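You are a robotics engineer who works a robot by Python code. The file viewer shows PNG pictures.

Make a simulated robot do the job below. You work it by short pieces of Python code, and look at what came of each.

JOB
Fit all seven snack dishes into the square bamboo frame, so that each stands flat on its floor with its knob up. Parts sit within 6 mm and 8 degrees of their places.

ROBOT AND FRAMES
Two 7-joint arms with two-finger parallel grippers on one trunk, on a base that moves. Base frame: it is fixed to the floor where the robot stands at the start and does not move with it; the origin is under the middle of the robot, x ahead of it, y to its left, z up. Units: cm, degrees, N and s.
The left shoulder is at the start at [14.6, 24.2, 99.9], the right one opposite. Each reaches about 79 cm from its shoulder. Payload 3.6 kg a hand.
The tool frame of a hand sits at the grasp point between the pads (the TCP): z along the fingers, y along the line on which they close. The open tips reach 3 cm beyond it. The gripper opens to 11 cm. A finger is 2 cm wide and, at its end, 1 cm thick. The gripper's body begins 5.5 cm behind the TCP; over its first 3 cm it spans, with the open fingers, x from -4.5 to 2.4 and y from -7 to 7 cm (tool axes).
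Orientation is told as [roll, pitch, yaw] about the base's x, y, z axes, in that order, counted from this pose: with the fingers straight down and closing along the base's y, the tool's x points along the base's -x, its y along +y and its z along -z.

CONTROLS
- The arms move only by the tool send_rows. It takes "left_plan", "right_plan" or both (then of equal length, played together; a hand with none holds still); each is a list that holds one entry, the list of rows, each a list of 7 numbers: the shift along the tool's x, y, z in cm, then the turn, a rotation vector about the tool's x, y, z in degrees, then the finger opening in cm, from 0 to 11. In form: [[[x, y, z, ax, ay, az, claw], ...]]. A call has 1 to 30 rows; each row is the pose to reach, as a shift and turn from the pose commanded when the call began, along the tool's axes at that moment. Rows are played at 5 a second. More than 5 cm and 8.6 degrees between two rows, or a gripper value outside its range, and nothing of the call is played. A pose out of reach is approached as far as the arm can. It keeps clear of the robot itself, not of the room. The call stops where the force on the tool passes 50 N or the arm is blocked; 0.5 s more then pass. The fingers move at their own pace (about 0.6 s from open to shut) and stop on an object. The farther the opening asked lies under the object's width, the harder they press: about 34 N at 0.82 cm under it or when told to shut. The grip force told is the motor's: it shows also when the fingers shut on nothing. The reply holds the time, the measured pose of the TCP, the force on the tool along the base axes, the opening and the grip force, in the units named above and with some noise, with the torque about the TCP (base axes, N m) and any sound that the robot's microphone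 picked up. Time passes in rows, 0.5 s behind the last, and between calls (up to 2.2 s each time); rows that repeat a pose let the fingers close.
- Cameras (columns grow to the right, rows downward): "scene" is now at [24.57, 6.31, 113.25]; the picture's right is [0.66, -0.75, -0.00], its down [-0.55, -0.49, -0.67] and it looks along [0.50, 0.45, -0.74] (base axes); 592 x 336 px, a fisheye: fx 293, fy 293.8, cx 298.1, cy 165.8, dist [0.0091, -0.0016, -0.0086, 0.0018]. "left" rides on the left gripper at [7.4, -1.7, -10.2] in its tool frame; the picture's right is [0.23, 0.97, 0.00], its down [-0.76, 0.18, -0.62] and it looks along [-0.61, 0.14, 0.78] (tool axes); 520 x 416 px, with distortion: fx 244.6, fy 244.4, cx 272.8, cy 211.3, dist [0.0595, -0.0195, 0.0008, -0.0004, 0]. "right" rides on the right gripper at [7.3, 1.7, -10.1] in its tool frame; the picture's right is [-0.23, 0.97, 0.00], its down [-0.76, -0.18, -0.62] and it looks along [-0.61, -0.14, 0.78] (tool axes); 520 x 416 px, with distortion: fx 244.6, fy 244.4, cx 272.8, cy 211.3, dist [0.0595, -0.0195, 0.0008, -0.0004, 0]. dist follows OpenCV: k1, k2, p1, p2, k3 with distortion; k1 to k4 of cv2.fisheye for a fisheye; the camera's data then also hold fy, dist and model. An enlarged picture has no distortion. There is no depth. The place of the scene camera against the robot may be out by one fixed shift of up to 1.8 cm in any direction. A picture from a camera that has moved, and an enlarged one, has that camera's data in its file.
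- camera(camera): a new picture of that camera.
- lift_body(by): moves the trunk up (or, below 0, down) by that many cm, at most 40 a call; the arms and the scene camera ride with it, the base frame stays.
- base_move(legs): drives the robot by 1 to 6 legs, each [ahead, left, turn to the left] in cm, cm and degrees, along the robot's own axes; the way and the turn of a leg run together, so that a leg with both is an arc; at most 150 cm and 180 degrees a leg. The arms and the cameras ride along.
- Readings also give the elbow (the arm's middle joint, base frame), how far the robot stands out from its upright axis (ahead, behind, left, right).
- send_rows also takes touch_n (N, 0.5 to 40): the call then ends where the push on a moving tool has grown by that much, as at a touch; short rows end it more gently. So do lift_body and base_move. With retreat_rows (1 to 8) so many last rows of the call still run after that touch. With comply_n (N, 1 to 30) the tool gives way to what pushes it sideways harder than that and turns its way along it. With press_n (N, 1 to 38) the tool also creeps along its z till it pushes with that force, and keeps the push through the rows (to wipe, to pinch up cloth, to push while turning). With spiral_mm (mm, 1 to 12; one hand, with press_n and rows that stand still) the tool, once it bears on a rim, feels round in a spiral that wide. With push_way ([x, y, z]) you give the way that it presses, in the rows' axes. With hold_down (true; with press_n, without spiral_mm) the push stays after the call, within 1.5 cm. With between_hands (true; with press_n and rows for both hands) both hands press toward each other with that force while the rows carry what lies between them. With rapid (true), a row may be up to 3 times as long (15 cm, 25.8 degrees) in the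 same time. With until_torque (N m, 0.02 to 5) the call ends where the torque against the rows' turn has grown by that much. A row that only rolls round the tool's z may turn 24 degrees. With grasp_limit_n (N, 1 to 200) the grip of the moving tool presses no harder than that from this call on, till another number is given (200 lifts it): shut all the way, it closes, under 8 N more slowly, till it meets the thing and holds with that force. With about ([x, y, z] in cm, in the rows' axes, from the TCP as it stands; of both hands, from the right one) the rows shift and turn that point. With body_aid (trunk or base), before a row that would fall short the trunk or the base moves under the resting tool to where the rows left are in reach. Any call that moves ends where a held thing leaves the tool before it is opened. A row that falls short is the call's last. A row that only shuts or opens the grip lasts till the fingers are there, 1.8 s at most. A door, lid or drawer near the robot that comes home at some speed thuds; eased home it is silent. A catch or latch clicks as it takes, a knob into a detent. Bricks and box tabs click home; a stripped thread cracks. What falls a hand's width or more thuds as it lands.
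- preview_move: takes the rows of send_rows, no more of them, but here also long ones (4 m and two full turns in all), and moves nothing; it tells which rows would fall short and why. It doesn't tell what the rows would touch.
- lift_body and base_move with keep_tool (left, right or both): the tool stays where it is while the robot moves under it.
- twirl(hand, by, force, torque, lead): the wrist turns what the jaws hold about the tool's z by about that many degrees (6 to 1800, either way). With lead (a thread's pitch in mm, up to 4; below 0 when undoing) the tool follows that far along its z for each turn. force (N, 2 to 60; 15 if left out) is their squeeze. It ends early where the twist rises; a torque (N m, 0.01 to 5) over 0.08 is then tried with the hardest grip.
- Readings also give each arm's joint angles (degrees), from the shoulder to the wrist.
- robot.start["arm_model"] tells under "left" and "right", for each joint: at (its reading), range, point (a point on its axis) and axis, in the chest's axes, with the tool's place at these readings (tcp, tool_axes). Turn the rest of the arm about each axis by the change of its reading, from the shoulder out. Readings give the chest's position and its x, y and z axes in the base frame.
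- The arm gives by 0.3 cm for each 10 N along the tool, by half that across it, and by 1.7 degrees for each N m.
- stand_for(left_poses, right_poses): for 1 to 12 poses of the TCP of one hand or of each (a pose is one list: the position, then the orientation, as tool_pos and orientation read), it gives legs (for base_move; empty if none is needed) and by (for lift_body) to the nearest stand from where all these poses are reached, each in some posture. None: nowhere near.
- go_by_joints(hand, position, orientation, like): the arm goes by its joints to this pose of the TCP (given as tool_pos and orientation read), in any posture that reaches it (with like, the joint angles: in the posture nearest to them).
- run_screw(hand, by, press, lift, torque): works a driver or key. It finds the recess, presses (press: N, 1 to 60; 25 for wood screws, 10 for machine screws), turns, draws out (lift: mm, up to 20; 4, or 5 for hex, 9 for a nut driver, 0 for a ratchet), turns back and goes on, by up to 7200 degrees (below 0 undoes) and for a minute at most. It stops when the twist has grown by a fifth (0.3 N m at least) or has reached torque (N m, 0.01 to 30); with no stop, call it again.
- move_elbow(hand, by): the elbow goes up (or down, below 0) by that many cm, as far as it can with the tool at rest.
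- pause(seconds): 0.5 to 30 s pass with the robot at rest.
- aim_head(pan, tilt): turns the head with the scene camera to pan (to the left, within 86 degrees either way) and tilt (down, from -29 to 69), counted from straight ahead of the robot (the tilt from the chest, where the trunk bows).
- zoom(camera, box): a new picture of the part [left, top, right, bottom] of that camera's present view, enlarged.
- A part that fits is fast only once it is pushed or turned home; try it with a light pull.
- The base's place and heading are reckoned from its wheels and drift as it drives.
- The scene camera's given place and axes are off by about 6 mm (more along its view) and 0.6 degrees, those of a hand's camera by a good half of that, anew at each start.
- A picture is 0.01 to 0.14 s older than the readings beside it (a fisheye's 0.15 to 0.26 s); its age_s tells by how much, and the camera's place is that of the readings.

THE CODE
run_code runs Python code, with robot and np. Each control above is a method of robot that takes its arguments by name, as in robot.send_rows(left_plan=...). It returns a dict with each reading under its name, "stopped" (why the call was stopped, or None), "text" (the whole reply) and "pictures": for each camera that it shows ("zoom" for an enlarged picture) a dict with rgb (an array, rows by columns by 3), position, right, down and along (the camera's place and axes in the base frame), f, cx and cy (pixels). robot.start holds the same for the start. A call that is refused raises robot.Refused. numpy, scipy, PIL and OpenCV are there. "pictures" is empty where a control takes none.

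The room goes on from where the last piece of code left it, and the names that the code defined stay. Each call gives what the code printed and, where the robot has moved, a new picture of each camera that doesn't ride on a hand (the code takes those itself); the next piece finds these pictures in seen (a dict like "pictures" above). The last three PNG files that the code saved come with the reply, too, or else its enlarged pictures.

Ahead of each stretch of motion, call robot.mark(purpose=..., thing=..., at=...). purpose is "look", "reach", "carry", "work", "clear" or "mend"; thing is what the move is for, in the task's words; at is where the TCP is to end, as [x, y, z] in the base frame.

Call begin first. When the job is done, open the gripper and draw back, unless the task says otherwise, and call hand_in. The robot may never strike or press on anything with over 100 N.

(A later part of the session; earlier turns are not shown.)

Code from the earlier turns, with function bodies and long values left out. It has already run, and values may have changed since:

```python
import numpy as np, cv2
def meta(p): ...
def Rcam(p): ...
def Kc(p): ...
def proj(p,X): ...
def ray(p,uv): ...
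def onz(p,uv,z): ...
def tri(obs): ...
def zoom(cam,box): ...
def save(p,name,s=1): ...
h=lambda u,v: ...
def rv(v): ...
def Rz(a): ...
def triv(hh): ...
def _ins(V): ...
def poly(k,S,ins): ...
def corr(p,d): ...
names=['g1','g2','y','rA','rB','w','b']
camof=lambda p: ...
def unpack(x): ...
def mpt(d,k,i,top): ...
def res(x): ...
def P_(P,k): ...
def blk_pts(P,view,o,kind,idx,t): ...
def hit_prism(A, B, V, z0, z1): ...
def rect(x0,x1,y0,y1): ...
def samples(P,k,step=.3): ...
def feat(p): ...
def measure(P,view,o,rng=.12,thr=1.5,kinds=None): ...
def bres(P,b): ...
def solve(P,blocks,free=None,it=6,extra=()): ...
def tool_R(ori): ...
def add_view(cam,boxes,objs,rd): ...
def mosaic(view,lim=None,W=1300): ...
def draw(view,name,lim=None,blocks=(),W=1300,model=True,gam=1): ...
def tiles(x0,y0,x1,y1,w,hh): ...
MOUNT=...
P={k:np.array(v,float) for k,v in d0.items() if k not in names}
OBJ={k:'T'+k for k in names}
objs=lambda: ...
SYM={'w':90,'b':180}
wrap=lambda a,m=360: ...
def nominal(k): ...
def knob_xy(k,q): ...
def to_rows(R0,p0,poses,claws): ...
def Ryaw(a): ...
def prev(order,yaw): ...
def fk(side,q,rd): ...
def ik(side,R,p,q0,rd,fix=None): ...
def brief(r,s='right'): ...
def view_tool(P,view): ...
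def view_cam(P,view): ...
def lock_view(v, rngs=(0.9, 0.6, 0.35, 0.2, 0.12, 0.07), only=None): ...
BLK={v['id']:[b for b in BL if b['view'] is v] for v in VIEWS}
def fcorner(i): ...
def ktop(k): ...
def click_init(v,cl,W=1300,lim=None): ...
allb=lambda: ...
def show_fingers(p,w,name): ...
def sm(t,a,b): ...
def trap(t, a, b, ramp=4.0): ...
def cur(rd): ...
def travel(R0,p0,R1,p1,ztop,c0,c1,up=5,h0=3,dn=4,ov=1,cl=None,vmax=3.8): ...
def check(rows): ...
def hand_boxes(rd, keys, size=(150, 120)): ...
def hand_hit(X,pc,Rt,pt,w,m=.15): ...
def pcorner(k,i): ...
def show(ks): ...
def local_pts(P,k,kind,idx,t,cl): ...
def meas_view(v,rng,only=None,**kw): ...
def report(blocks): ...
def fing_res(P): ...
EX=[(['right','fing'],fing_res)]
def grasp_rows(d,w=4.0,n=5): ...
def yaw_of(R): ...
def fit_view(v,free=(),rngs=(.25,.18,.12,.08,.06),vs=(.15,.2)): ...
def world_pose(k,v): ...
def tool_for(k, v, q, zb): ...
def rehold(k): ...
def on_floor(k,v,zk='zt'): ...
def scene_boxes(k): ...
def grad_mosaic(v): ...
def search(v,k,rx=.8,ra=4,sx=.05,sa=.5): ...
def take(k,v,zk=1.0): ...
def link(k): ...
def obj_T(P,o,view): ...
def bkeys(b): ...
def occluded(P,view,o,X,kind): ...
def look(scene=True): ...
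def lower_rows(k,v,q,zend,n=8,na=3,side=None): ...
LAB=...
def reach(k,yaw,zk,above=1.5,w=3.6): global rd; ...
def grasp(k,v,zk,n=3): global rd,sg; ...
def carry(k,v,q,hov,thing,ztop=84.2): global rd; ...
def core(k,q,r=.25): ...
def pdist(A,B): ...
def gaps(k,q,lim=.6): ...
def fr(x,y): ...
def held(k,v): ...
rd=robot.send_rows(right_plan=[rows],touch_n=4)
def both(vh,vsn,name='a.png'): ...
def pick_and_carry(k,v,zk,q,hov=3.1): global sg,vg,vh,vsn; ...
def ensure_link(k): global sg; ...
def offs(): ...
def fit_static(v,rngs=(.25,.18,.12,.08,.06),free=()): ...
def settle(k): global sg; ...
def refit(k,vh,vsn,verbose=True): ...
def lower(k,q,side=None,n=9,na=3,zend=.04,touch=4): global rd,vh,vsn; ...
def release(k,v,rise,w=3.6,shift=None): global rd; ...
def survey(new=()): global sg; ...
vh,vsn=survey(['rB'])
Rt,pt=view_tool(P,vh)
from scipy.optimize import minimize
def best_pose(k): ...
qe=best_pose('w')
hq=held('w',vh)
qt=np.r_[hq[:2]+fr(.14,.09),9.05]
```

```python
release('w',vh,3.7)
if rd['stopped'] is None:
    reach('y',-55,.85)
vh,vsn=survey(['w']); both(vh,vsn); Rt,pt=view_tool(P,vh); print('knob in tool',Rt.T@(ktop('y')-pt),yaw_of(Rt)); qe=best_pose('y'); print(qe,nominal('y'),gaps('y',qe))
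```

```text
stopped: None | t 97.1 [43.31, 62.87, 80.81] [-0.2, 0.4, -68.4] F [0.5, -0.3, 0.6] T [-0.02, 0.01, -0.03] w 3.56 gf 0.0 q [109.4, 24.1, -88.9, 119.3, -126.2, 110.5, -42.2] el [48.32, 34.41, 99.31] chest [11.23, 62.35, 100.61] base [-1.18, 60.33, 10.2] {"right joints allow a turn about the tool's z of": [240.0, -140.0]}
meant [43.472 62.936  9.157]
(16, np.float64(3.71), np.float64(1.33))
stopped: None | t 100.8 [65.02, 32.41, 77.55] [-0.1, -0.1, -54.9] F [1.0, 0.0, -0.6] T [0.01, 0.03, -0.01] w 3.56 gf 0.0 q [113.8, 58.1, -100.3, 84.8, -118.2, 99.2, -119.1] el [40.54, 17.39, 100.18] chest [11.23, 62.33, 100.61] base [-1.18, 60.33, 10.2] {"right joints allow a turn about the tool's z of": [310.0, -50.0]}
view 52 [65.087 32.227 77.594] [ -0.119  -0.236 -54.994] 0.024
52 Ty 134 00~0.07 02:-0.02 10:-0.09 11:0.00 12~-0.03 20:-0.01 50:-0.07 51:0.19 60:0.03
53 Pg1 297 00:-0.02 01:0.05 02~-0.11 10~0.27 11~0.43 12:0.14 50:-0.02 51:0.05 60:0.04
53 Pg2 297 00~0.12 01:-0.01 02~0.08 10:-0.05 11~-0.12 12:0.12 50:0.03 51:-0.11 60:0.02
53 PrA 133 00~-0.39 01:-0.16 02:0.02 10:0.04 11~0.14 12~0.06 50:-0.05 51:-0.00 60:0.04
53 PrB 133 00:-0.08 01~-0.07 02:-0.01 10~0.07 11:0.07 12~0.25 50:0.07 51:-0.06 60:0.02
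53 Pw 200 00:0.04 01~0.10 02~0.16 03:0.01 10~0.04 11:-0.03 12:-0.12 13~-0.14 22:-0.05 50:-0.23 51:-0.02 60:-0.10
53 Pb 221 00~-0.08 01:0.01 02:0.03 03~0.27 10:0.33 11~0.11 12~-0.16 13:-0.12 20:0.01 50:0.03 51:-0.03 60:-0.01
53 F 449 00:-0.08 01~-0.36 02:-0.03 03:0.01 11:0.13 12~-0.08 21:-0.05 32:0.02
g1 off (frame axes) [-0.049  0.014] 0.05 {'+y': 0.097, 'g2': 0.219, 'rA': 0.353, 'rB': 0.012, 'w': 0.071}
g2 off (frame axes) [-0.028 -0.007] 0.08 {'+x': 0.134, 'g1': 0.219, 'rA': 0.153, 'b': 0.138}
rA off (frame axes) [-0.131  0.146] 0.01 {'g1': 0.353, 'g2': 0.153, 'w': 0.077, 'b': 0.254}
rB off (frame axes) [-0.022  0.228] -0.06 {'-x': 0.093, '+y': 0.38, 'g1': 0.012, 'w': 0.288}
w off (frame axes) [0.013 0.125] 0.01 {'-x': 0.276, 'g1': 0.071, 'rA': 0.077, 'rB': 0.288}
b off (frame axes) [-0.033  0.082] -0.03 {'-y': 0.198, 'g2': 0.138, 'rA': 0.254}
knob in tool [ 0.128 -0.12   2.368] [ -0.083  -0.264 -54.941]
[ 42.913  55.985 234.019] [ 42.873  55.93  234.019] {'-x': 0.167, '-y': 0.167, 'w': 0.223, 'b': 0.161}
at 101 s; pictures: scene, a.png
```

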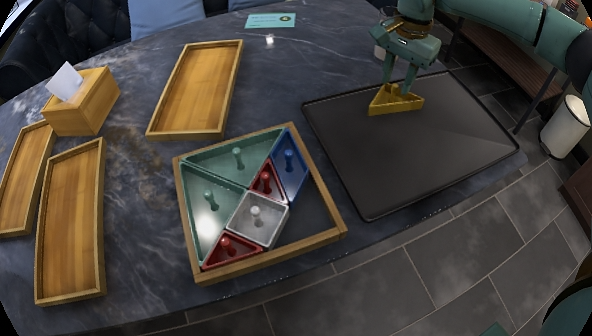

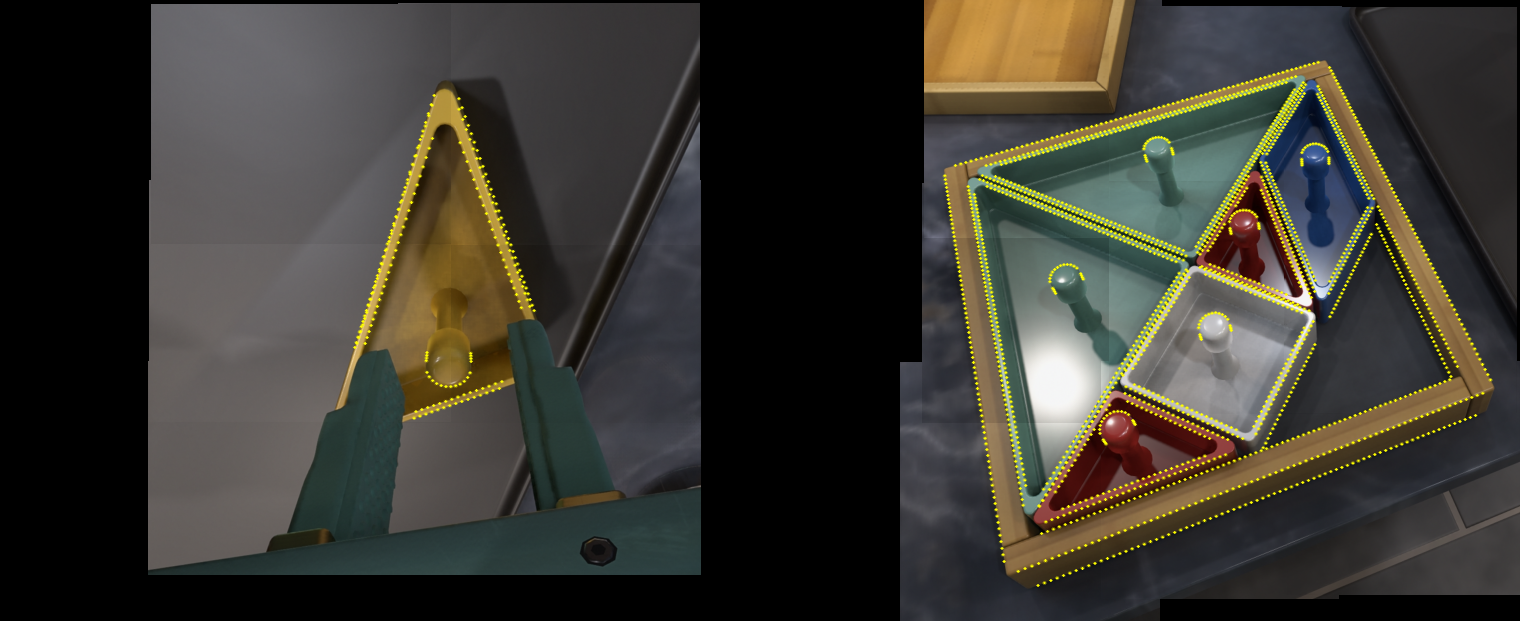

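```python
qe[2]=P['Ty'][2]+wrap(qe[2]-P['Ty'][2])
vg=grasp('y',vh,.85)
EX.append(on_floor('y',vg)); sg=solve(P,allb(),it=3,extra=EX); BLK[vg['id']]=meas_view(vg,.08); sg=solve(P,allb(),it=2,extra=EX); report(BLK[vg['id']]); show([OBJ['y'],'v%d'%vg['id']]); print(world_pose('y',vg))
draw(vg,'a.png',lim=[-.4,-.85,.4,.2],W=700,gam=.8)
```

```text
stopped: None | t 102.1 [64.81, 32.26, 76.26] [-0.1, -0.1, -54.9] F [-0.2, -0.3, 1.3] T [-0.01, 0.02, 0.0] w 1.32 gf 34.2 q [111.9, 58.2, -100.2, 85.1, -118.2, 97.2, -117.9] el [40.16, 17.65, 99.87] chest [11.23, 62.33, 100.61] base [-1.18, 60.33, 10.2] {"right joints allow a turn about the tool's z of": [310.0, -50.0]}
view 54 [64.906 32.378 76.129] [ -0.084  -0.206 -54.931] 0.04
54 Hy7 115 01~0.10 02:-0.01 10:0.06 11:-0.10 12~0.05 21:-0.00 60:-0.04
in hand [ 0.062  0.04   0.964 54.994 -1.016 -1.33 ] dish [64.33  32.285 -0.113] [-1.89   0.02   0.061] before [64.381 32.333  0.292]
54 Hy7 209 00~-0.03 01~0.09 02:0.06 10:0.14 11:-0.10 20:-0.03 21:-0.01 60:-0.72
Hy7 [ 0.006  0.     0.882 55.069  0.054  0.119] [0.024 0.012 0.071 0.107 0.111 0.12 ]
v54 [0.    0.    0.033 0.071 0.02  0.   ] [0.07  0.07  0.026 0.107 0.107 0.12 ]
(array([64.331, 32.378, 70.332]), array([-0.018, -0.005,  0.137]))
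at 102 s; pictures: scene, a.png
```

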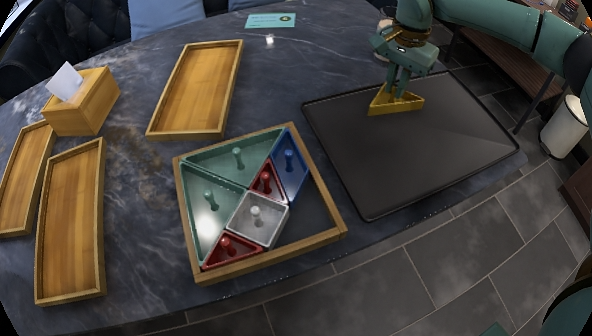

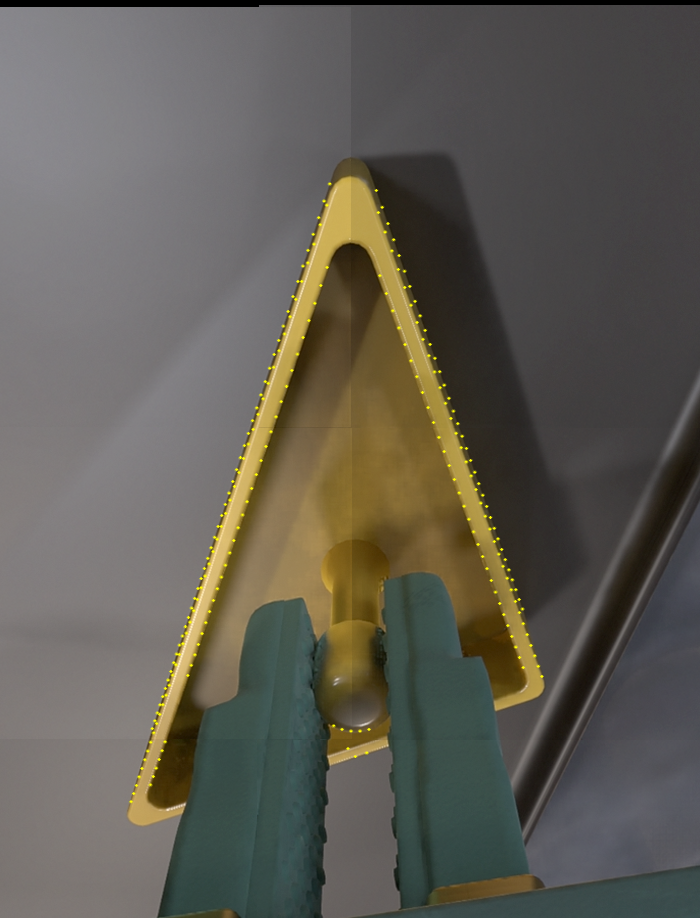

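```python
def hand_hit(X,pc,Rt,pt,w,m=.07):
    A=(X-pt)@Rt; B=np.tile((pc-pt)@Rt,(len(X),1)); o=np.zeros(len(X),bool)
    if np.linalg.norm(B[0])>20: m=.5
    for s in(1,-1):
        y=sorted([s*(w/2-m),s*(w/2+1.0+m)]); o|=hit_prism(A,B,rect(-1-m,1+m,*y),-6,3+m)
        y=sorted([s*(w/2-m),s*(w/2+1.5+m)]); o|=hit_prism(A,B,rect(-1-m,1+m,*y),-6,0.6)
        y=sorted([s*(w/2-m),s*(w/2+2.2+m)]); o|=hit_prism(A,B,rect(-1.5-m,1.5+m,*y),-6,-4.5)
    o|=hit_prism(A,B,rect(-4.5,2.2,-7.5,7.5),-9,-5.5); return o
BLK[vg['id']]=meas_view(vg,.1); sg=solve(P,allb(),it=3,extra=EX); report(BLK[vg['id']]); show([OBJ['y'],'v%d'%vg['id']])
Rt,pt=view_tool(P,vg); R1,p1=tool_for('y',vg,qe,P['zf'][0]+3.0); rows=travel(Rt,pt,R1,p1,83.65,0,0,up=7,h0=4); rows.append(rows[-1]); print(check(rows),p1,yaw_of(R1))
pv=robot.preview_move(right_plan=[rows])['text']; assert 'every row' in pv,pv
robot.mark(purpose='carry',thing=LAB['y'],at=[*map(float,p1-[0,0,3.0])])
rd=robot.send_rows(right_plan=[rows]); brief(rd); rehold('y')
if rd['stopped'] is None:
    vh,vsn=settle('y'); both(vh,vsn); print(gaps('y',held('y',vh)))
```

```text
54 Hy7 249 00~0.02 01~0.07 02:0.03 10:-0.08 11:-0.10 12~0.04 20:-0.01 21:-0.00 60:-0.07
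Hy7 [ 0.003 -0.007  0.875 55.039  0.107  0.157] [0.024 0.011 0.07  0.095 0.105 0.115]
v54 [ 0.     0.     0.026  0.022  0.038 -0.   ] [0.07  0.07  0.024 0.101 0.105 0.12 ]
(27, np.float64(2.0), np.float64(7.84)) [42.576 55.513 80.044] [ -0.107  -0.157 178.98 ]
stopped: None | t 107.6 [42.54, 55.37, 80.12] [-0.5, -0.3, 179.1] F [-0.1, 0.3, -1.3] T [0.04, -0.02, 0.0] w 1.32 gf 34.4 q [97.8, 37.8, -78.0, 131.3, -137.6, 123.2, 60.3] el [45.61, 26.85, 94.76] chest [11.23, 62.34, 100.61] base [-1.18, 60.33, 10.2] {"right joints allow a turn about the tool's z of": [130.0, -250.0]}
view 55 [42.696 55.337 80.122] [ -0.446  -0.459 179.158] 0.037
held, wide search (hand, scene):
55 Hy7+ 242 00~-0.31 01~0.16 02:0.04 10:0.42 11:-0.13 12~-0.00 20:0.04 21:0.10 60:-0.76
56 Hy7+ 148 00:0.59 01:0.73 02~-1.38 10~0.74 11~1.26 12:0.93 22:-1.43
55 Pg1 213 00~-0.25 01:0.02 02~-0.09 10:0.03 11~-0.23 12:-0.16 50:0.07 51:-0.05 60:-0.00
55 Pg2 80 00~-0.10 02:-0.02 10:-0.04 12~0.12 50:-0.17 60:-0.04
55 PrA 119 00:0.64 01~0.08 02:-0.02 10~-0.10 11:-0.02 12~-0.10 50:0.12 51:0.01 60:-0.03
55 PrB 102 01:0.03 02~0.03 10~-0.07 11~0.02 12:-0.14 50:0.13 51:-0.00 60:0.02
55 Pw 159 00:-0.03 01:0.00 03~0.08 10~0.15 11~-0.18 12:-0.14 13:-0.03 50:0.03 51:-0.09 60:-0.10
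55 Pb 82 01~-0.18 03:0.08 10:-0.25 11:0.31 13~0.01 21:0.04 50:-0.03 60:-0.01
55 F 102 00:-0.01 01:-0.04 02:0.06
55 Hy7+ 242 00~-0.28 01~0.08 02:0.03 10:0.42 11:-0.17 12~-0.00 20:0.03 21:0.04 60:-0.01
dish [43.03  55.912  3.071] [  -0.463    0.076 -125.746] nominal [ 42.872  55.925 234.023]
{'-x': 0.25, '-y': 0.069, 'w': 0.213, 'b': 0.121}
at 108 s; pictures: scene, a.png
```

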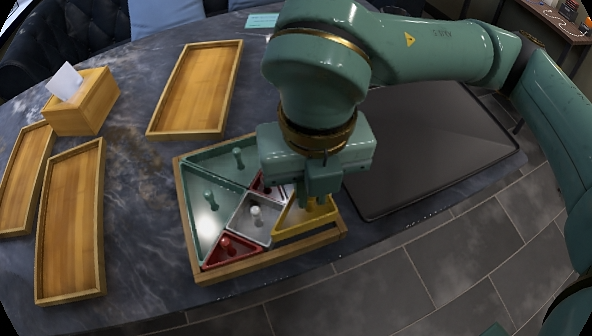

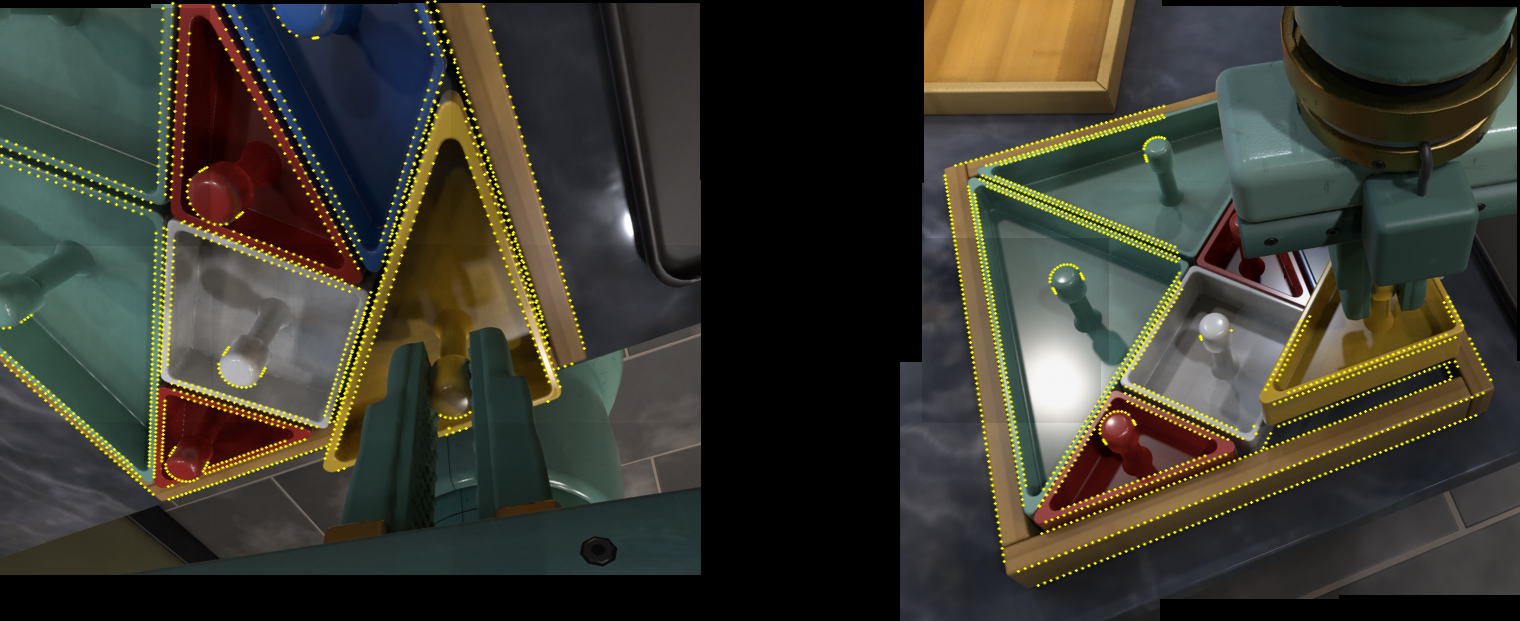

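```python
import copy
Psave=copy.deepcopy(P)
bs=meas_view(vsn,.19,only=['y']); report(bs)
bh=[b for b in BLK[vh['id']] if b['o'][0]=='y']
hk=OBJ['y']; Rm,pm=MOUNT['right']; cpos=pm+Rm@P['right'][:3]; dv=(np.array([0,0,3.3])-cpos); dv/=dv[2]
for dz in(-.1,0,.05,.1,.15,.2):
    P[hk]=Psave[hk].copy(); P[hk][:3]+=dv*dz; print(dz); report(bs+meas_view(vh,.12,only=['y']))
P[hk]=Psave[hk].copy()
draw(vsn,'a.png',lim=[-.13,.05,.2,.31],W=900,gam=.75)
```

```text
56 Hy7+ 148 00:0.53 01:0.76 02~-1.39 10~0.70 11~1.28 12:0.99 22:-1.40
-0.1
56 Hy7+ 148 00:-0.00 01:0.30 02~-0.49 10~0.17 11~0.83 12:1.90 22:-0.52
55 Hy7+ 217 00~-0.21 01~-0.13 02:-0.13 10:0.23 11:-0.35 12~-0.15 20:-0.18 21:-0.17 60:-0.14
0
56 Hy7+ 148 00:0.53 01:0.76 02~-1.39 10~0.70 11~1.28 12:0.99 22:-1.40
55 Hy7+ 228 00~-0.27 01~0.10 02:0.03 10:0.42 11:-0.15 20:0.03 21:0.04 60:-0.01
0.05
56 Hy7+ 148 00:0.80 01:0.99 02~-1.83 10~0.96 11~1.51 12:0.54 22:-1.85
55 Hy7+ 236 00~-0.19 01~0.20 02:0.11 10:0.51 11:-0.07 20:0.14 21:0.14 60:0.05
0.1
56 Hy7+ 148 00:1.07 01:1.22 02~-2.28 10~1.23 11~1.74 12:0.09 22:-2.29
55 Hy7+ 242 00~-0.11 01~0.28 02:0.20 10:0.62 11:0.02 20:0.25 21:0.25 60:0.11
0.15
56 Hy7+ 148 00:1.33 01:1.44 02~-2.73 10~1.49 11~1.96 12:-0.36 22:-2.73
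55 Hy7+ 244 00~-0.02 01~-0.15 02:0.28 10:0.70 11:0.11 20:0.35 21:-0.02 60:0.16
0.2
56 Hy7+ 148 00:1.60 01:1.67 02~-3.18 10~1.75 11~2.19 12:-0.81 22:-3.17
55 Hy7+ 244 00~0.09 01~-0.14 02:0.36 10:0.80 11:0.21 20:0.46 21:-0.03 60:0.22
at 108 s; pictures: a.png
```

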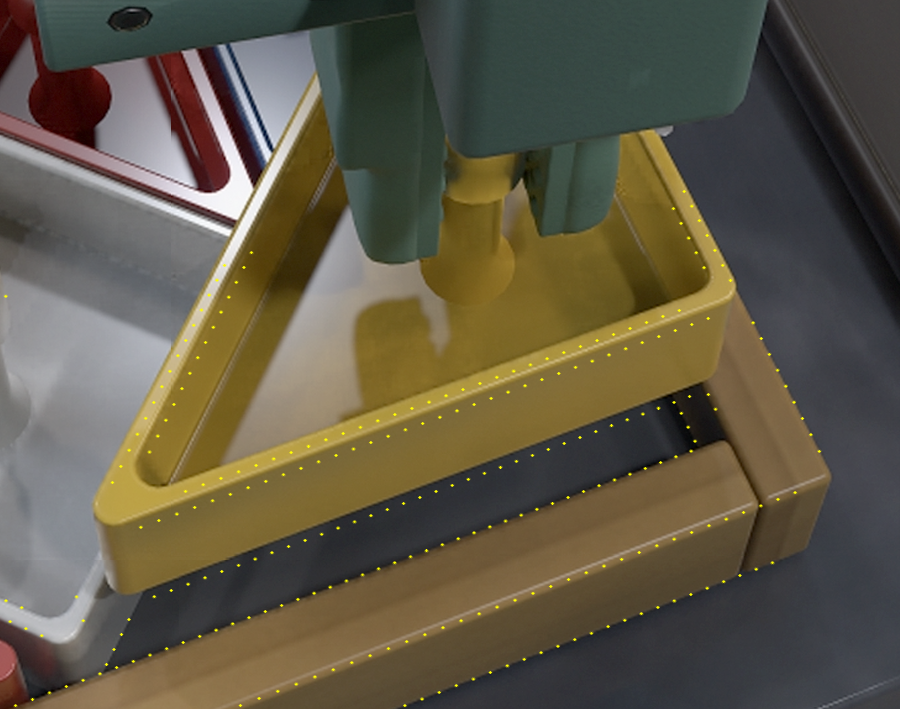

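```python
rd=robot.pause(seconds=.5); brief(rd); rehold('y')
vh,vsn=settle('y'); print(gaps('y',held('y',vh))); qe=best_pose('y'); print(qe,gaps('y',qe))
draw(vsn,'a.png',lim=[-.13,.05,.2,.31],W=900,gam=.75)
```

```text
stopped: None | t 108.1 [42.54, 55.37, 80.15] [-0.5, -0.3, 179.1] F [0.8, -0.7, -1.1] T [-0.01, -0.03, -0.02] w 1.32 gf 33.9 q [97.9, 37.8, -77.9, 131.3, -137.5, 123.2, 60.3] el [45.61, 26.85, 94.76] chest [11.23, 62.34, 100.61] base [-1.18, 60.33, 10.2] {'left_mean force': [-0.14, -0.22, 0.11], 'right_mean force': [-0.1, -0.14, -1.19]}
view 57 [42.701 55.339 80.149] [ -0.464  -0.429 179.164] 0.047
held, wide search (hand, scene):
57 Hy7++ 227 00~-0.28 01~0.10 02:0.03 10:0.42 11:-0.16 20:0.02 21:0.04 60:-0.74
58 Hy7++ 170 00:-0.10 01:-0.22 02~0.37 10~-0.17 11~0.13 12:0.41 22:0.33
57 Pg1 213 00~-0.25 01:0.01 02~-0.07 10:0.05 11~-0.25 12:-0.16 50:0.05 51:-0.05 60:0.01
57 Pg2 80 00~-0.11 02:-0.02 10:-0.05 12~0.10 50:-0.20 60:-0.03
57 PrA 119 00:0.64 01~0.10 02:-0.01 10~-0.09 11:-0.02 12~-0.10 50:0.08 51:-0.02 60:-0.01
57 PrB 102 01:0.05 02~0.04 10~-0.08 11~0.02 12:-0.14 50:0.12 51:-0.00 60:0.01
57 Pw 159 00:-0.03 01:0.01 03~0.05 10~0.13 11~-0.16 12:-0.10 13:-0.03 50:0.05 51:-0.08 60:-0.08
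57 Pb 82 01~-0.12 03:0.05 10:-0.19 11:0.55 13~-0.02 21:-0.14 50:0.13 60:-0.04
57 F 102 00:-0.03 01:-0.03 02:0.11
57 Hy7++ 227 00~-0.26 01~0.06 02:0.03 10:0.41 11:-0.17 20:0.02 21:0.02 60:-0.02
dish [43.046 55.907  3.112] [  -0.409    0.082 -125.704] nominal [ 42.87   55.921 234.027]
{'-x': 0.263, '-y': 0.063, 'rA': 0.6, 'w': 0.205, 'b': 0.108}
[ 42.909  55.976 234.027] {'-x': 0.167, '-y': 0.167, 'w': 0.222, 'b': 0.161}
at 108 s; pictures: scene, a.png
```

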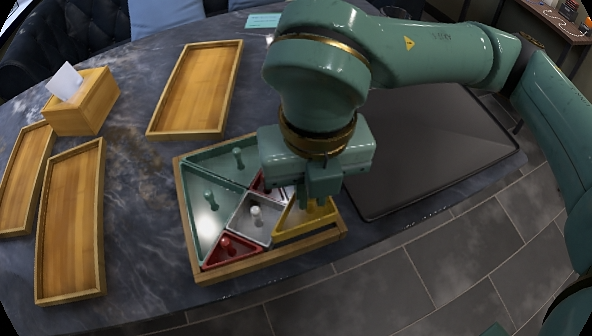

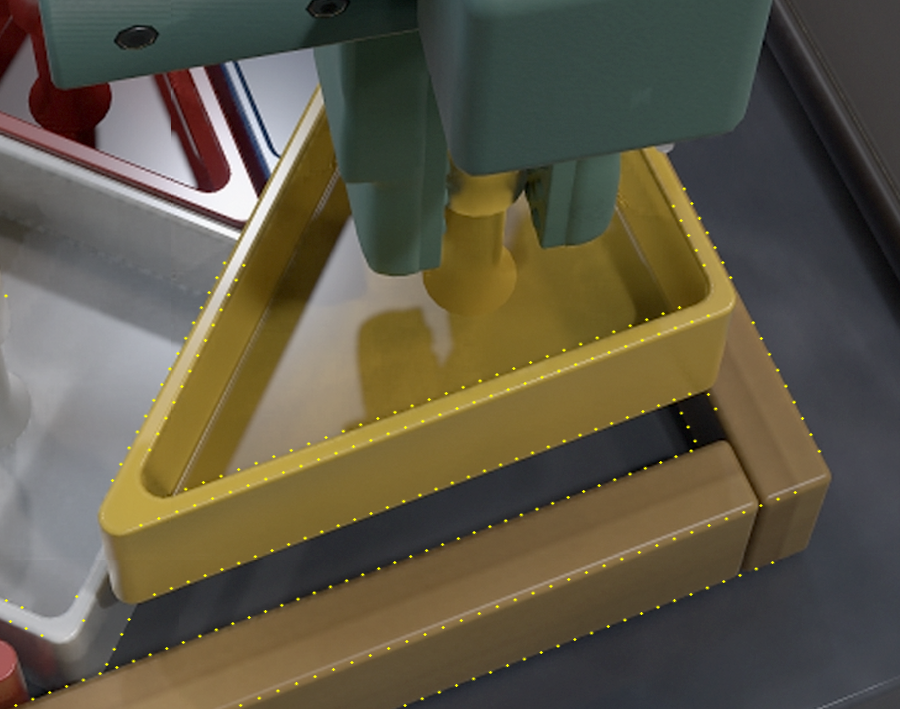

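```python
BLK[vsn['id']]+=meas_view(vsn,.1,only=['y']); BLK.pop(55); BLK.pop(56); sg=solve(P,allb(),it=3,extra=EX); print(world_pose('y',vh),gaps('y',held('y',vh))); report([b for b in BLK[vsn['id']]+BLK[vh['id']] if b['o'][0]=='y'])
qe=best_pose('y'); qa=qe+[0,-.03,.1]
rows=lower_rows('y',vh,qa,2.72,n=3,na=3)
rd=robot.send_rows(right_plan=[rows],touch_n=3); brief(rd); rehold('y')
vh,vsn=settle('y'); both(vh,vsn); print(gaps('y',held('y',vh)),best_pose('y'))
```

```text
(array([43.031, 55.914, 74.302]), array([  -0.368,    0.117, -125.688])) {'-x': 0.244, '-y': 0.067, 'w': 0.212, 'b': 0.112}
58 Hy7++ 170 00:0.01 01:-0.01 02~0.02 10~-0.04 11~0.34 12:0.10 22:0.02
57 Hy7++ 227 00~-0.20 01~0.13 02:0.05 10:0.45 11:-0.10 20:0.06 21:0.06 60:-0.03
shift [-0.144  0.069 -0.364] turn [-0.31  -0.23  -0.188]
stopped: None | t 109.2 [42.46, 55.53, 79.92] [-0.3, 0.3, 178.9] F [-0.4, 0.7, -0.5] T [-0.03, -0.01, 0.02] w 1.32 gf 34.0 q [97.6, 37.5, -78.5, 131.6, -138.5, 123.1, 61.2] el [45.7, 27.0, 94.78] chest [11.23, 62.34, 100.61] base [-1.18, 60.33, 10.2] {"right joints allow a turn about the tool's z of": [130.0, -250.0]}
view 59 [42.649 55.523 79.784] [ -0.37    0.053 178.756] 0.046
held, wide search (hand, scene):
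59 Hy7+++ 227 00~-0.04 01~0.14 02:0.05 10:0.46 11:-0.12 12~0.04 20:0.04 21:0.06 60:-0.06
60 Hy7+++ 171 00:-0.11 01:-0.07 02~-0.09 10~0.12 11~0.03 12:-0.01 22:-0.11
59 Pg1 211 00~-0.26 01:0.02 02~-0.08 10:-0.04 11~-0.23 12:-0.15 50:0.08 51:-0.03 60:-0.01
59 Pg2 79 00~-0.09 02:-0.02 10:-0.04 12~0.12 50:-0.15
59 PrA 122 00:0.63 01~0.08 02:-0.01 10~-0.11 11:-0.01 12~-0.10 50:0.04 51:-0.03 60:-0.04
59 PrB 102 01:0.04 02~0.03 10~-0.09 11~0.00 12:-0.14 50:0.11 51:-0.02 60:-0.01
59 Pw 159 00:-0.03 01:0.01 03~0.07 10~0.16 11~-0.16 12:-0.14 13:-0.02 50:0.02 51:-0.08 60:-0.11
59 Pb 82 01~-0.18 03:0.06 10:-0.24 11:0.08 13~-0.01 21:0.10 50:0.07 60:-0.03
59 F 101 00:-0.00 01:-0.03 02:0.03
59 Hy7+++ 227 00~-0.02 01~0.12 02:0.05 10:0.45 11:-0.12 12~0.04 20:0.03 21:0.03 60:-0.03
dish [42.956 56.003  2.731] [   0.021    0.248 -125.982] nominal [ 42.874  55.926 234.021]
{'-x': 0.211, '-y': 0.181, 'rA': 0.578, 'w': 0.178, 'b': 0.116} [ 42.913  55.98  234.021]
at 109 s; pictures: scene, a.png
```

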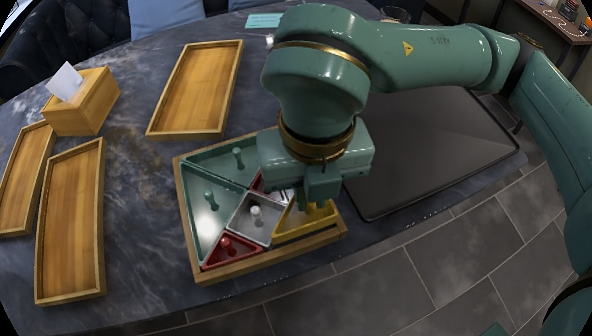

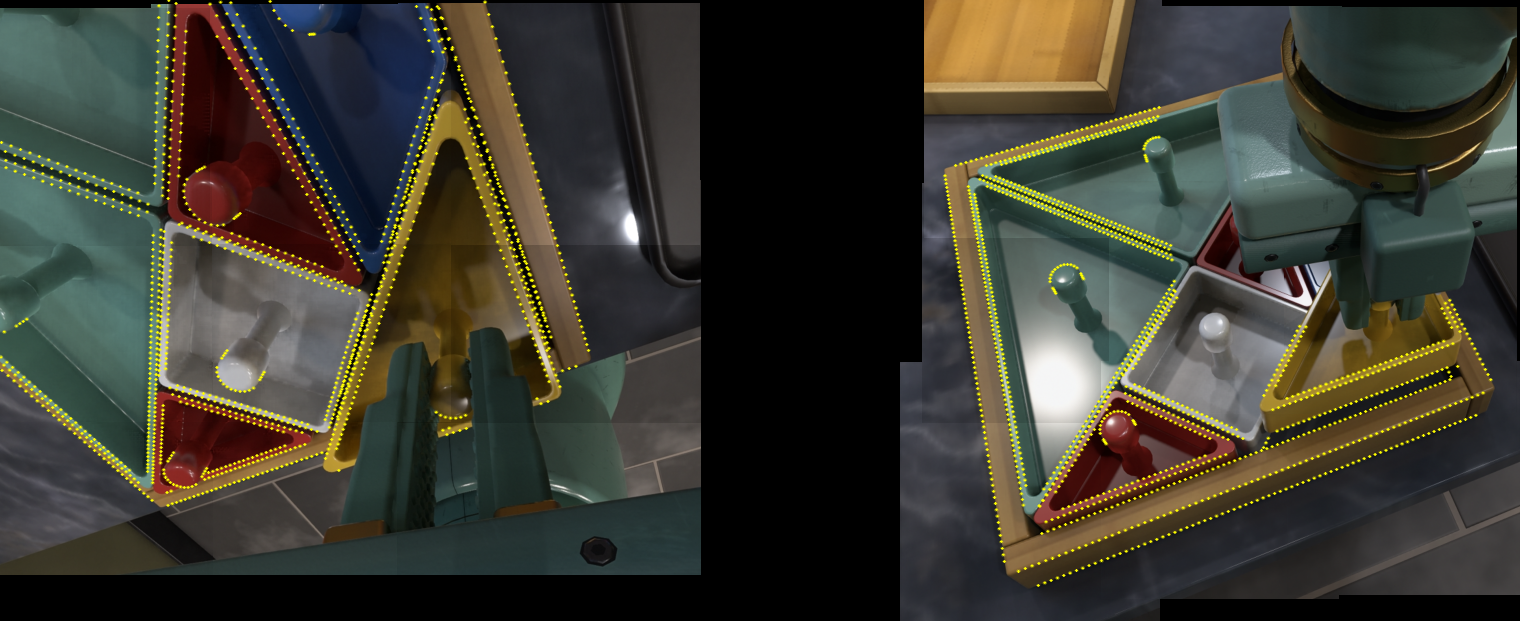

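```python
Rt,pt=view_tool(P,vh); p,e=world_pose('y',vh); d=Rt.T@np.array([-.02,-.02,P['zf'][0]+.03-p[2]])
rows=[[*map(float,d*x),0,0,0,0] for x in sm(np.arange(1,9),0,8)]
rd=robot.send_rows(right_plan=[rows],touch_n=4); brief(rd); rehold('y')
vh,vsn=settle('y'); both(vh,vsn); print(gaps('y',held('y',vh)))
```

```text
stopped: None | t 111.3 [42.43, 55.36, 77.17] [-0.3, 0.3, 178.9] F [-0.1, 0.1, -1.3] T [0.02, 0.01, 0.02] w 1.32 gf 34.4 q [94.4, 38.0, -80.9, 131.2, -141.6, 120.2, 61.8] el [45.11, 26.81, 92.96] chest [11.23, 62.34, 100.61] base [-1.18, 60.33, 10.2] {"right joints allow a turn about the tool's z of": [130.0, -260.0]}
view 61 [42.429 55.463 77.137] [ -0.366  -0.048 178.831] 0.049
held, wide search (hand, scene):
61 Hy7++++ 225 00~-0.01 01~0.07 02:-0.02 10:0.39 11:-0.13 12~0.04 20:-0.05 21:0.02 60:0.05
62 Hy7++++ 118 00:-0.87 01:0.56 02~0.07 10~-0.67 11~0.64 12:0.09
61 Pg1 166 00~-0.19 01:-0.04 02~-0.09 10:-0.15 11~-0.28 12:-0.13 50:0.01 60:-0.07
61 Pg2 58 00~-0.08 02:-0.05 10:-0.06 12~0.06
61 PrA 115 00:0.61 01~0.09 02:0.01 10~-0.08 11:-0.01 12~-0.09 50:0.06 51:-0.02 60:-0.01
61 PrB 100 01:0.04 02~0.00 10~-0.04 11~-0.00 12:-0.17 50:0.02 51:-0.03 60:-0.00
61 Pw 152 00:-0.02 01:0.04 03~0.03 10~0.15 11~-0.11 12:-0.09 13:-0.02 50:0.09 51:-0.04 60:-0.06
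61 Pb 80 01~-0.09 03:-0.02 10:-0.14 11:0.33 13~-0.07 21:-0.32 50:0.04 60:-0.10
61 F 100 00:-0.01 01:-0.04 02:0.13
61 Hy7++++ 225 00~0.00 01~0.06 02:-0.01 10:0.12 11:-0.14 12~0.05 20:-0.03 21:0.00 60:0.01
dish [42.941 55.943  0.063] [   0.041    0.237 -126.009] nominal [ 42.868  55.933 234.028]
{'-x': 0.191, '-y': 0.114, 'w': 0.233, 'b': 0.178}
at 111 s; pictures: scene, a.png
```

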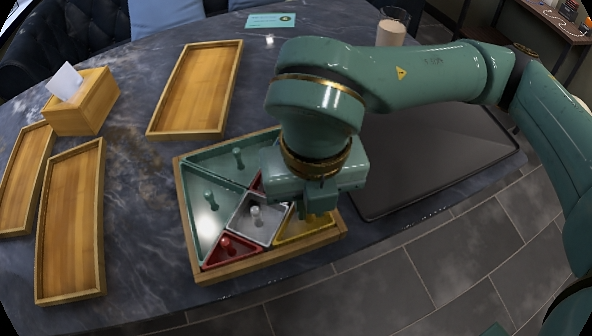

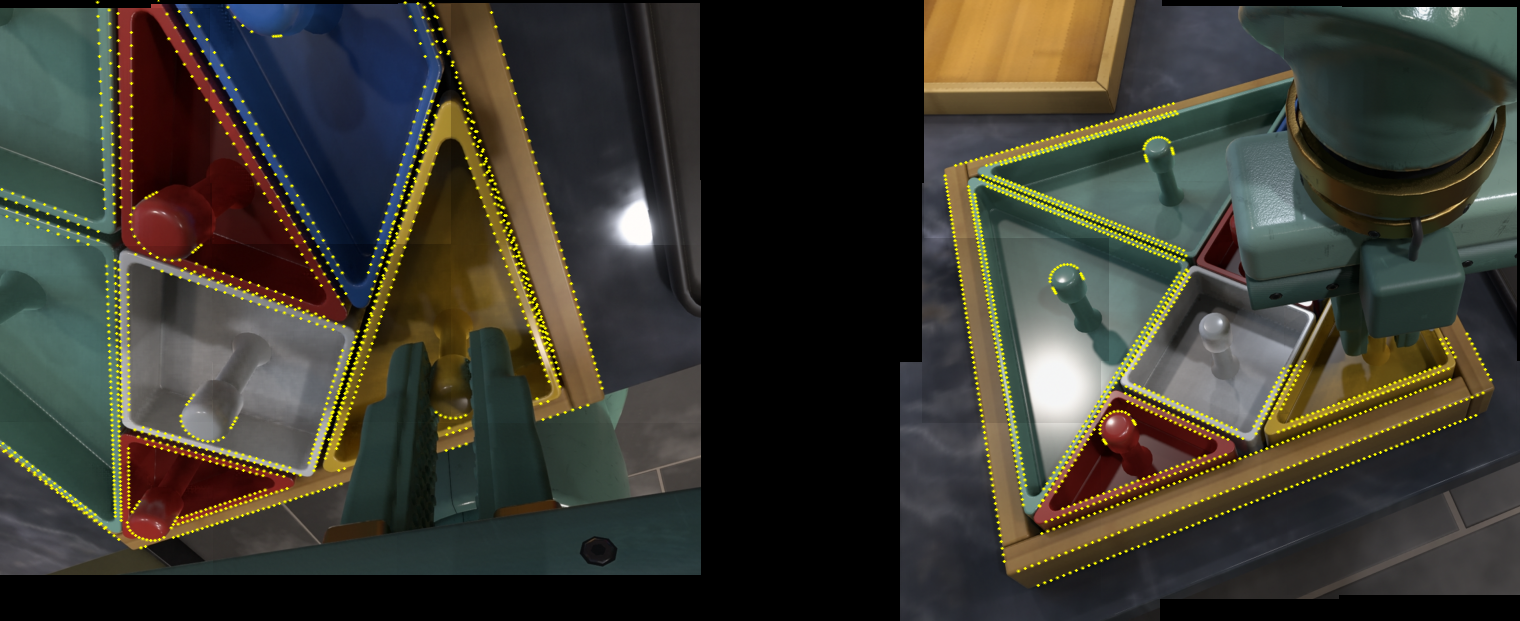

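```python
Rt,pt=view_tool(P,vh); qy=held('y',vh); p1=np.array([46,42,92.]); t=np.arange(1,13); a=sm(t,4,12); b=sm(t,0,10)
rows=[[0,0,0,0,0,0,3.6]]+to_rows(Rt,pt,[(Rt,pt+(p1-pt)*[x,x,y]) for x,y in zip(a,b)],3.6+(11-3.6)*sm(t,5,10))
pv=robot.preview_move(right_plan=[rows])['text']; assert 'every row' in pv,pv
robot.mark(purpose='clear',thing=LAB['y'],at=[*map(float,p1)])
rd=robot.send_rows(right_plan=[rows]); brief(rd); P['Py']=qy; OBJ['y']='Py'
vh,vsn=survey(['y'])
# free height and tilt of each dish from the two last views only
for k in names: P['P6'+k]=np.r_[P['P'+k],0,0,0]
ob=[(k,'P6'+k) for k in names]+[('F','F')]; va=dict(vh,objs=ob); vb=dict(vsn,objs=ob)
for rng in(.15,.08):
    bl=meas_view(va,rng)+meas_view(vb,rng); s6=solve(P,bl,free=['P6'+k for k in names])
for k in names: print(k,'height off, tilt',P['P6'+k][3:],'+-',s6['P6'+k][3:],'from place mm',round(10*np.linalg.norm(P['P6'+k][:2]-nominal(k)[:2]),1),'deg',round(wrap(P['P6'+k][2]-nominal(k)[2],SYM.get(k,360)),2))
save(zoom('scene',[160,105,360,295]),'a.png',1.6); draw(vh,'b.png',W=1000,model=False)
```

```text
stopped: None | t 114.5 [45.7, 41.97, 92.07] [-0.3, 0.3, 178.9] F [0.2, -0.9, -0.1] T [-0.01, -0.01, 0.0] w 11.0 gf 0.0 q [116.5, 63.6, -72.0, 130.2, -122.1, 133.7, 31.2] el [38.05, 15.35, 102.32] chest [11.22, 62.33, 100.61] base [-1.18, 60.33, 10.2] {"right joints allow a turn about the tool's z of": [160.0, -210.0]}
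view 63 [45.845 42.009 91.991] [ -0.23    0.05  178.831] 0.047
63 Pg1 239 00~0.08 01:-0.00 02~-0.00 10:-0.01 11~-0.33 12:-0.11 50:0.08 51:-0.12 60:0.02
63 Pg2 204 00~0.13 01:0.02 02:0.04 10:-0.09 11~-0.26 12~-0.16 50:-0.09 51:0.12 60:-0.12
63 Py 197 00~0.15 01:-0.04 02:-0.05 10:-0.02 11~-0.11 12~-0.06 50:0.06 51:-0.06 60:-0.07
63 PrA 123 00:0.63 01~0.15 02:0.11 10~-0.10 11:-0.17 12~-0.13 50:0.14 51:-0.08 60:-0.00
63 PrB 108 01:-0.01 02~0.09 10~-0.09 11~-0.05 12:-0.18 50:0.20 51:-0.21 60:0.05
63 Pw 174 00:0.02 01:0.08 02~0.21 03~0.09 10~-0.12 11~-0.25 12:-0.02 13:-0.06 50:-0.05 51:-0.05 60:-0.04
63 Pb 193 00~0.03 01~0.17 02:0.03 03:0.14 10:-0.15 11:-0.06 12~-0.11 13~-0.21 50:0.13 51:-0.04 60:-0.01
63 F 275 00:-0.02 01:-0.02 02~0.04 03:-0.01 12:0.19 22:0.11
64 Pg1 297 00:-0.03 01:0.05 02~-0.09 10~0.28 11~0.43 12:0.17 50:-0.03 51:0.05 60:0.03
64 Pg2 297 00~0.12 01:-0.01 02~0.12 10:-0.06 11~-0.10 12:0.16 50:0.01 51:-0.11 60:0.02
64 Py 202 00:-0.08 01:-0.04 02~-0.12 10~0.17 11~0.01 12:-0.04 50:0.01 51:-0.00 60:-0.11
64 PrA 133 00~-0.42 01:-0.17 02:0.01 10:0.01 11~0.17 12~0.07 50:-0.08 51:0.07 60:0.08
64 PrB 133 00:-0.08 01~-0.07 02:-0.00 10~0.07 11:0.04 12~0.25 50:0.03 51:-0.07 60:0.02
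64 Pw 180 00:0.01 01~0.11 02~0.17 03:-0.01 10~0.03 11:-0.00 12:-0.05 13~-0.14 50:-0.02 51:0.27 60:-0.06
64 Pb 202 00~-0.09 01:0.03 02:0.05 03~0.24 10:0.34 11~0.15 12~-0.10 13:0.41 50:-0.07 51:-0.10 60:0.04
64 F 385 00:-0.07 01~-0.34 02:-0.02 03:0.00 11:0.12 21:-0.05
g1 off (frame axes) [-0.05   0.018] 0.04 {'+y': 0.095, 'g2': 0.217, 'rA': 0.352, 'rB': 0.016, 'w': 0.069}
g2 off (frame axes) [-0.027 -0.006] 0.08 {'+x': 0.133, 'g1': 0.217, 'rA': 0.152, 'b': 0.137}
y off (frame axes) [ 0.041 -0.008] -0.1 {'-x': 0.155, '-y': 0.101, 'w': 0.254, 'b': 0.208}
rA off (frame axes) [-0.135  0.147] 0.02 {'g1': 0.352, 'g2': 0.152, 'w': 0.071, 'b': 0.246}
rB off (frame axes) [-0.027  0.23 ] -0.04 {'-x': 0.09, '+y': 0.377, 'g1': 0.016, 'w': 0.291}
w off (frame axes) [0.014 0.126] 0.03 {'-x': 0.276, 'g1': 0.069, 'y': 0.254, 'rA': 0.071, 'rB': 0.291}
b off (frame axes) [-0.037  0.084] -0.06 {'-y': 0.197, 'g2': 0.137, 'y': 0.208, 'rA': 0.246}
g1 height off, tilt [-0.002 -0.01   0.02 ] +- [0.007 0.105 0.09 ] from place mm 0.5 deg 0.03
g2 height off, tilt [ 0.001 -0.029  0.004] +- [0.007 0.118 0.09 ] from place mm 0.3 deg 0.1
y height off, tilt [-0.014 -0.027  0.009] +- [0.008 0.129 0.137] from place mm 0.4 deg -0.1
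rA height off, tilt [0.02  0.367 0.442] +- [0.008 0.182 0.175] from place mm 2.4 deg 0.07
rB height off, tilt [ 0.012  0.283 -0.094] +- [0.008 0.154 0.182] from place mm 2.5 deg 0.04
w height off, tilt [-0.004  0.025  0.043] +- [0.007 0.112 0.112] from place mm 1.3 deg 0.01
b height off, tilt [0.01  0.155 0.078] +- [0.008 0.14  0.116] from place mm 1.0 deg -0.01
at 114 s; pictures: scene, a.png, b.png
```

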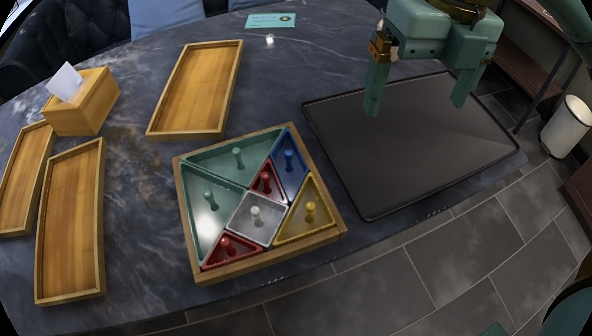

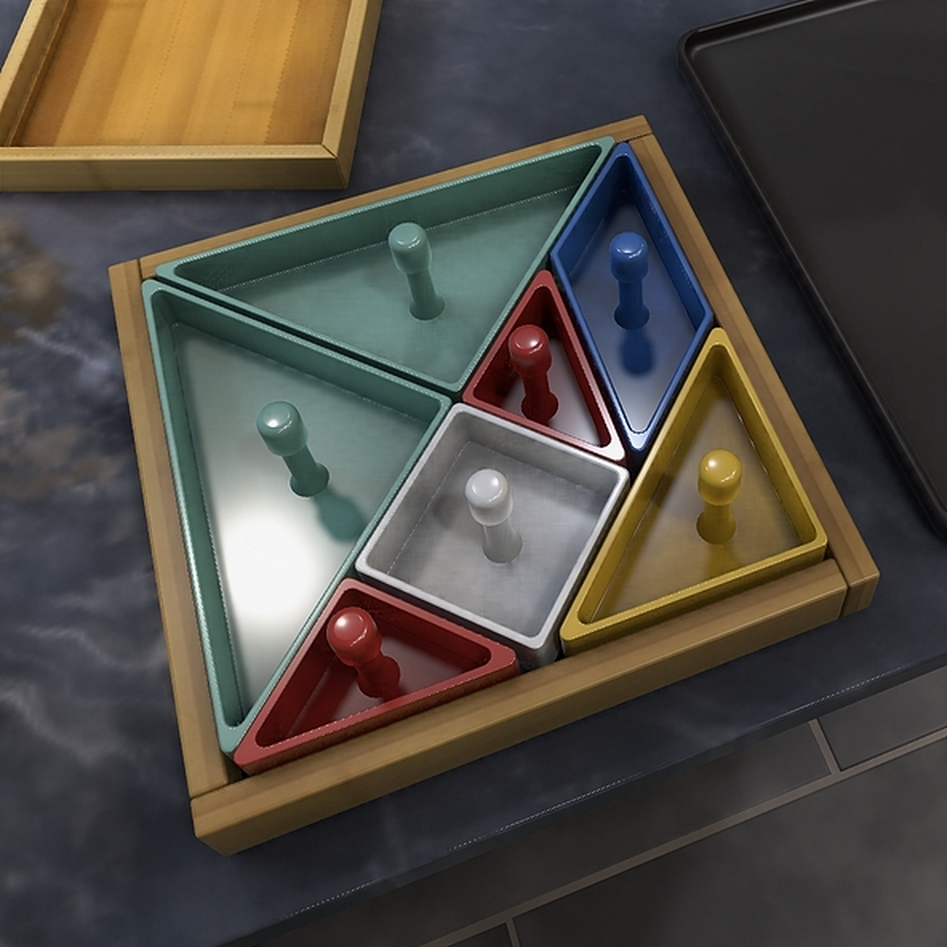

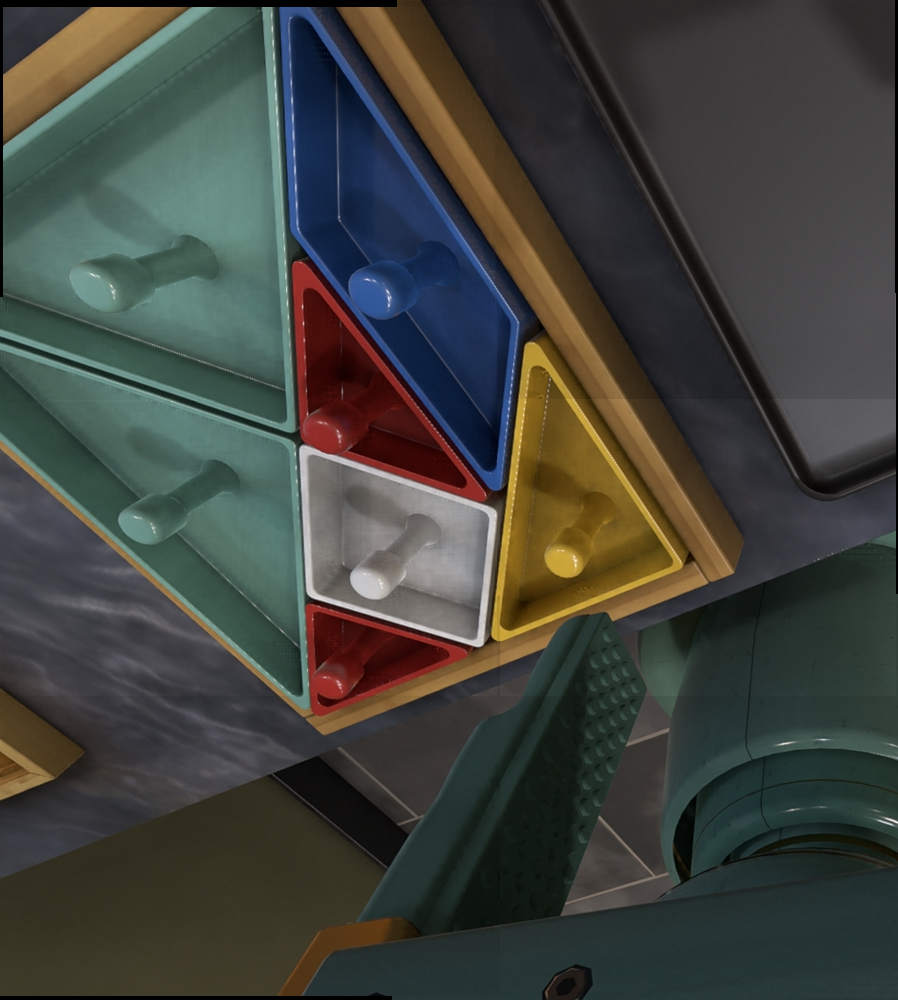

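Request:
hand_in()

```text
Handed in.
```

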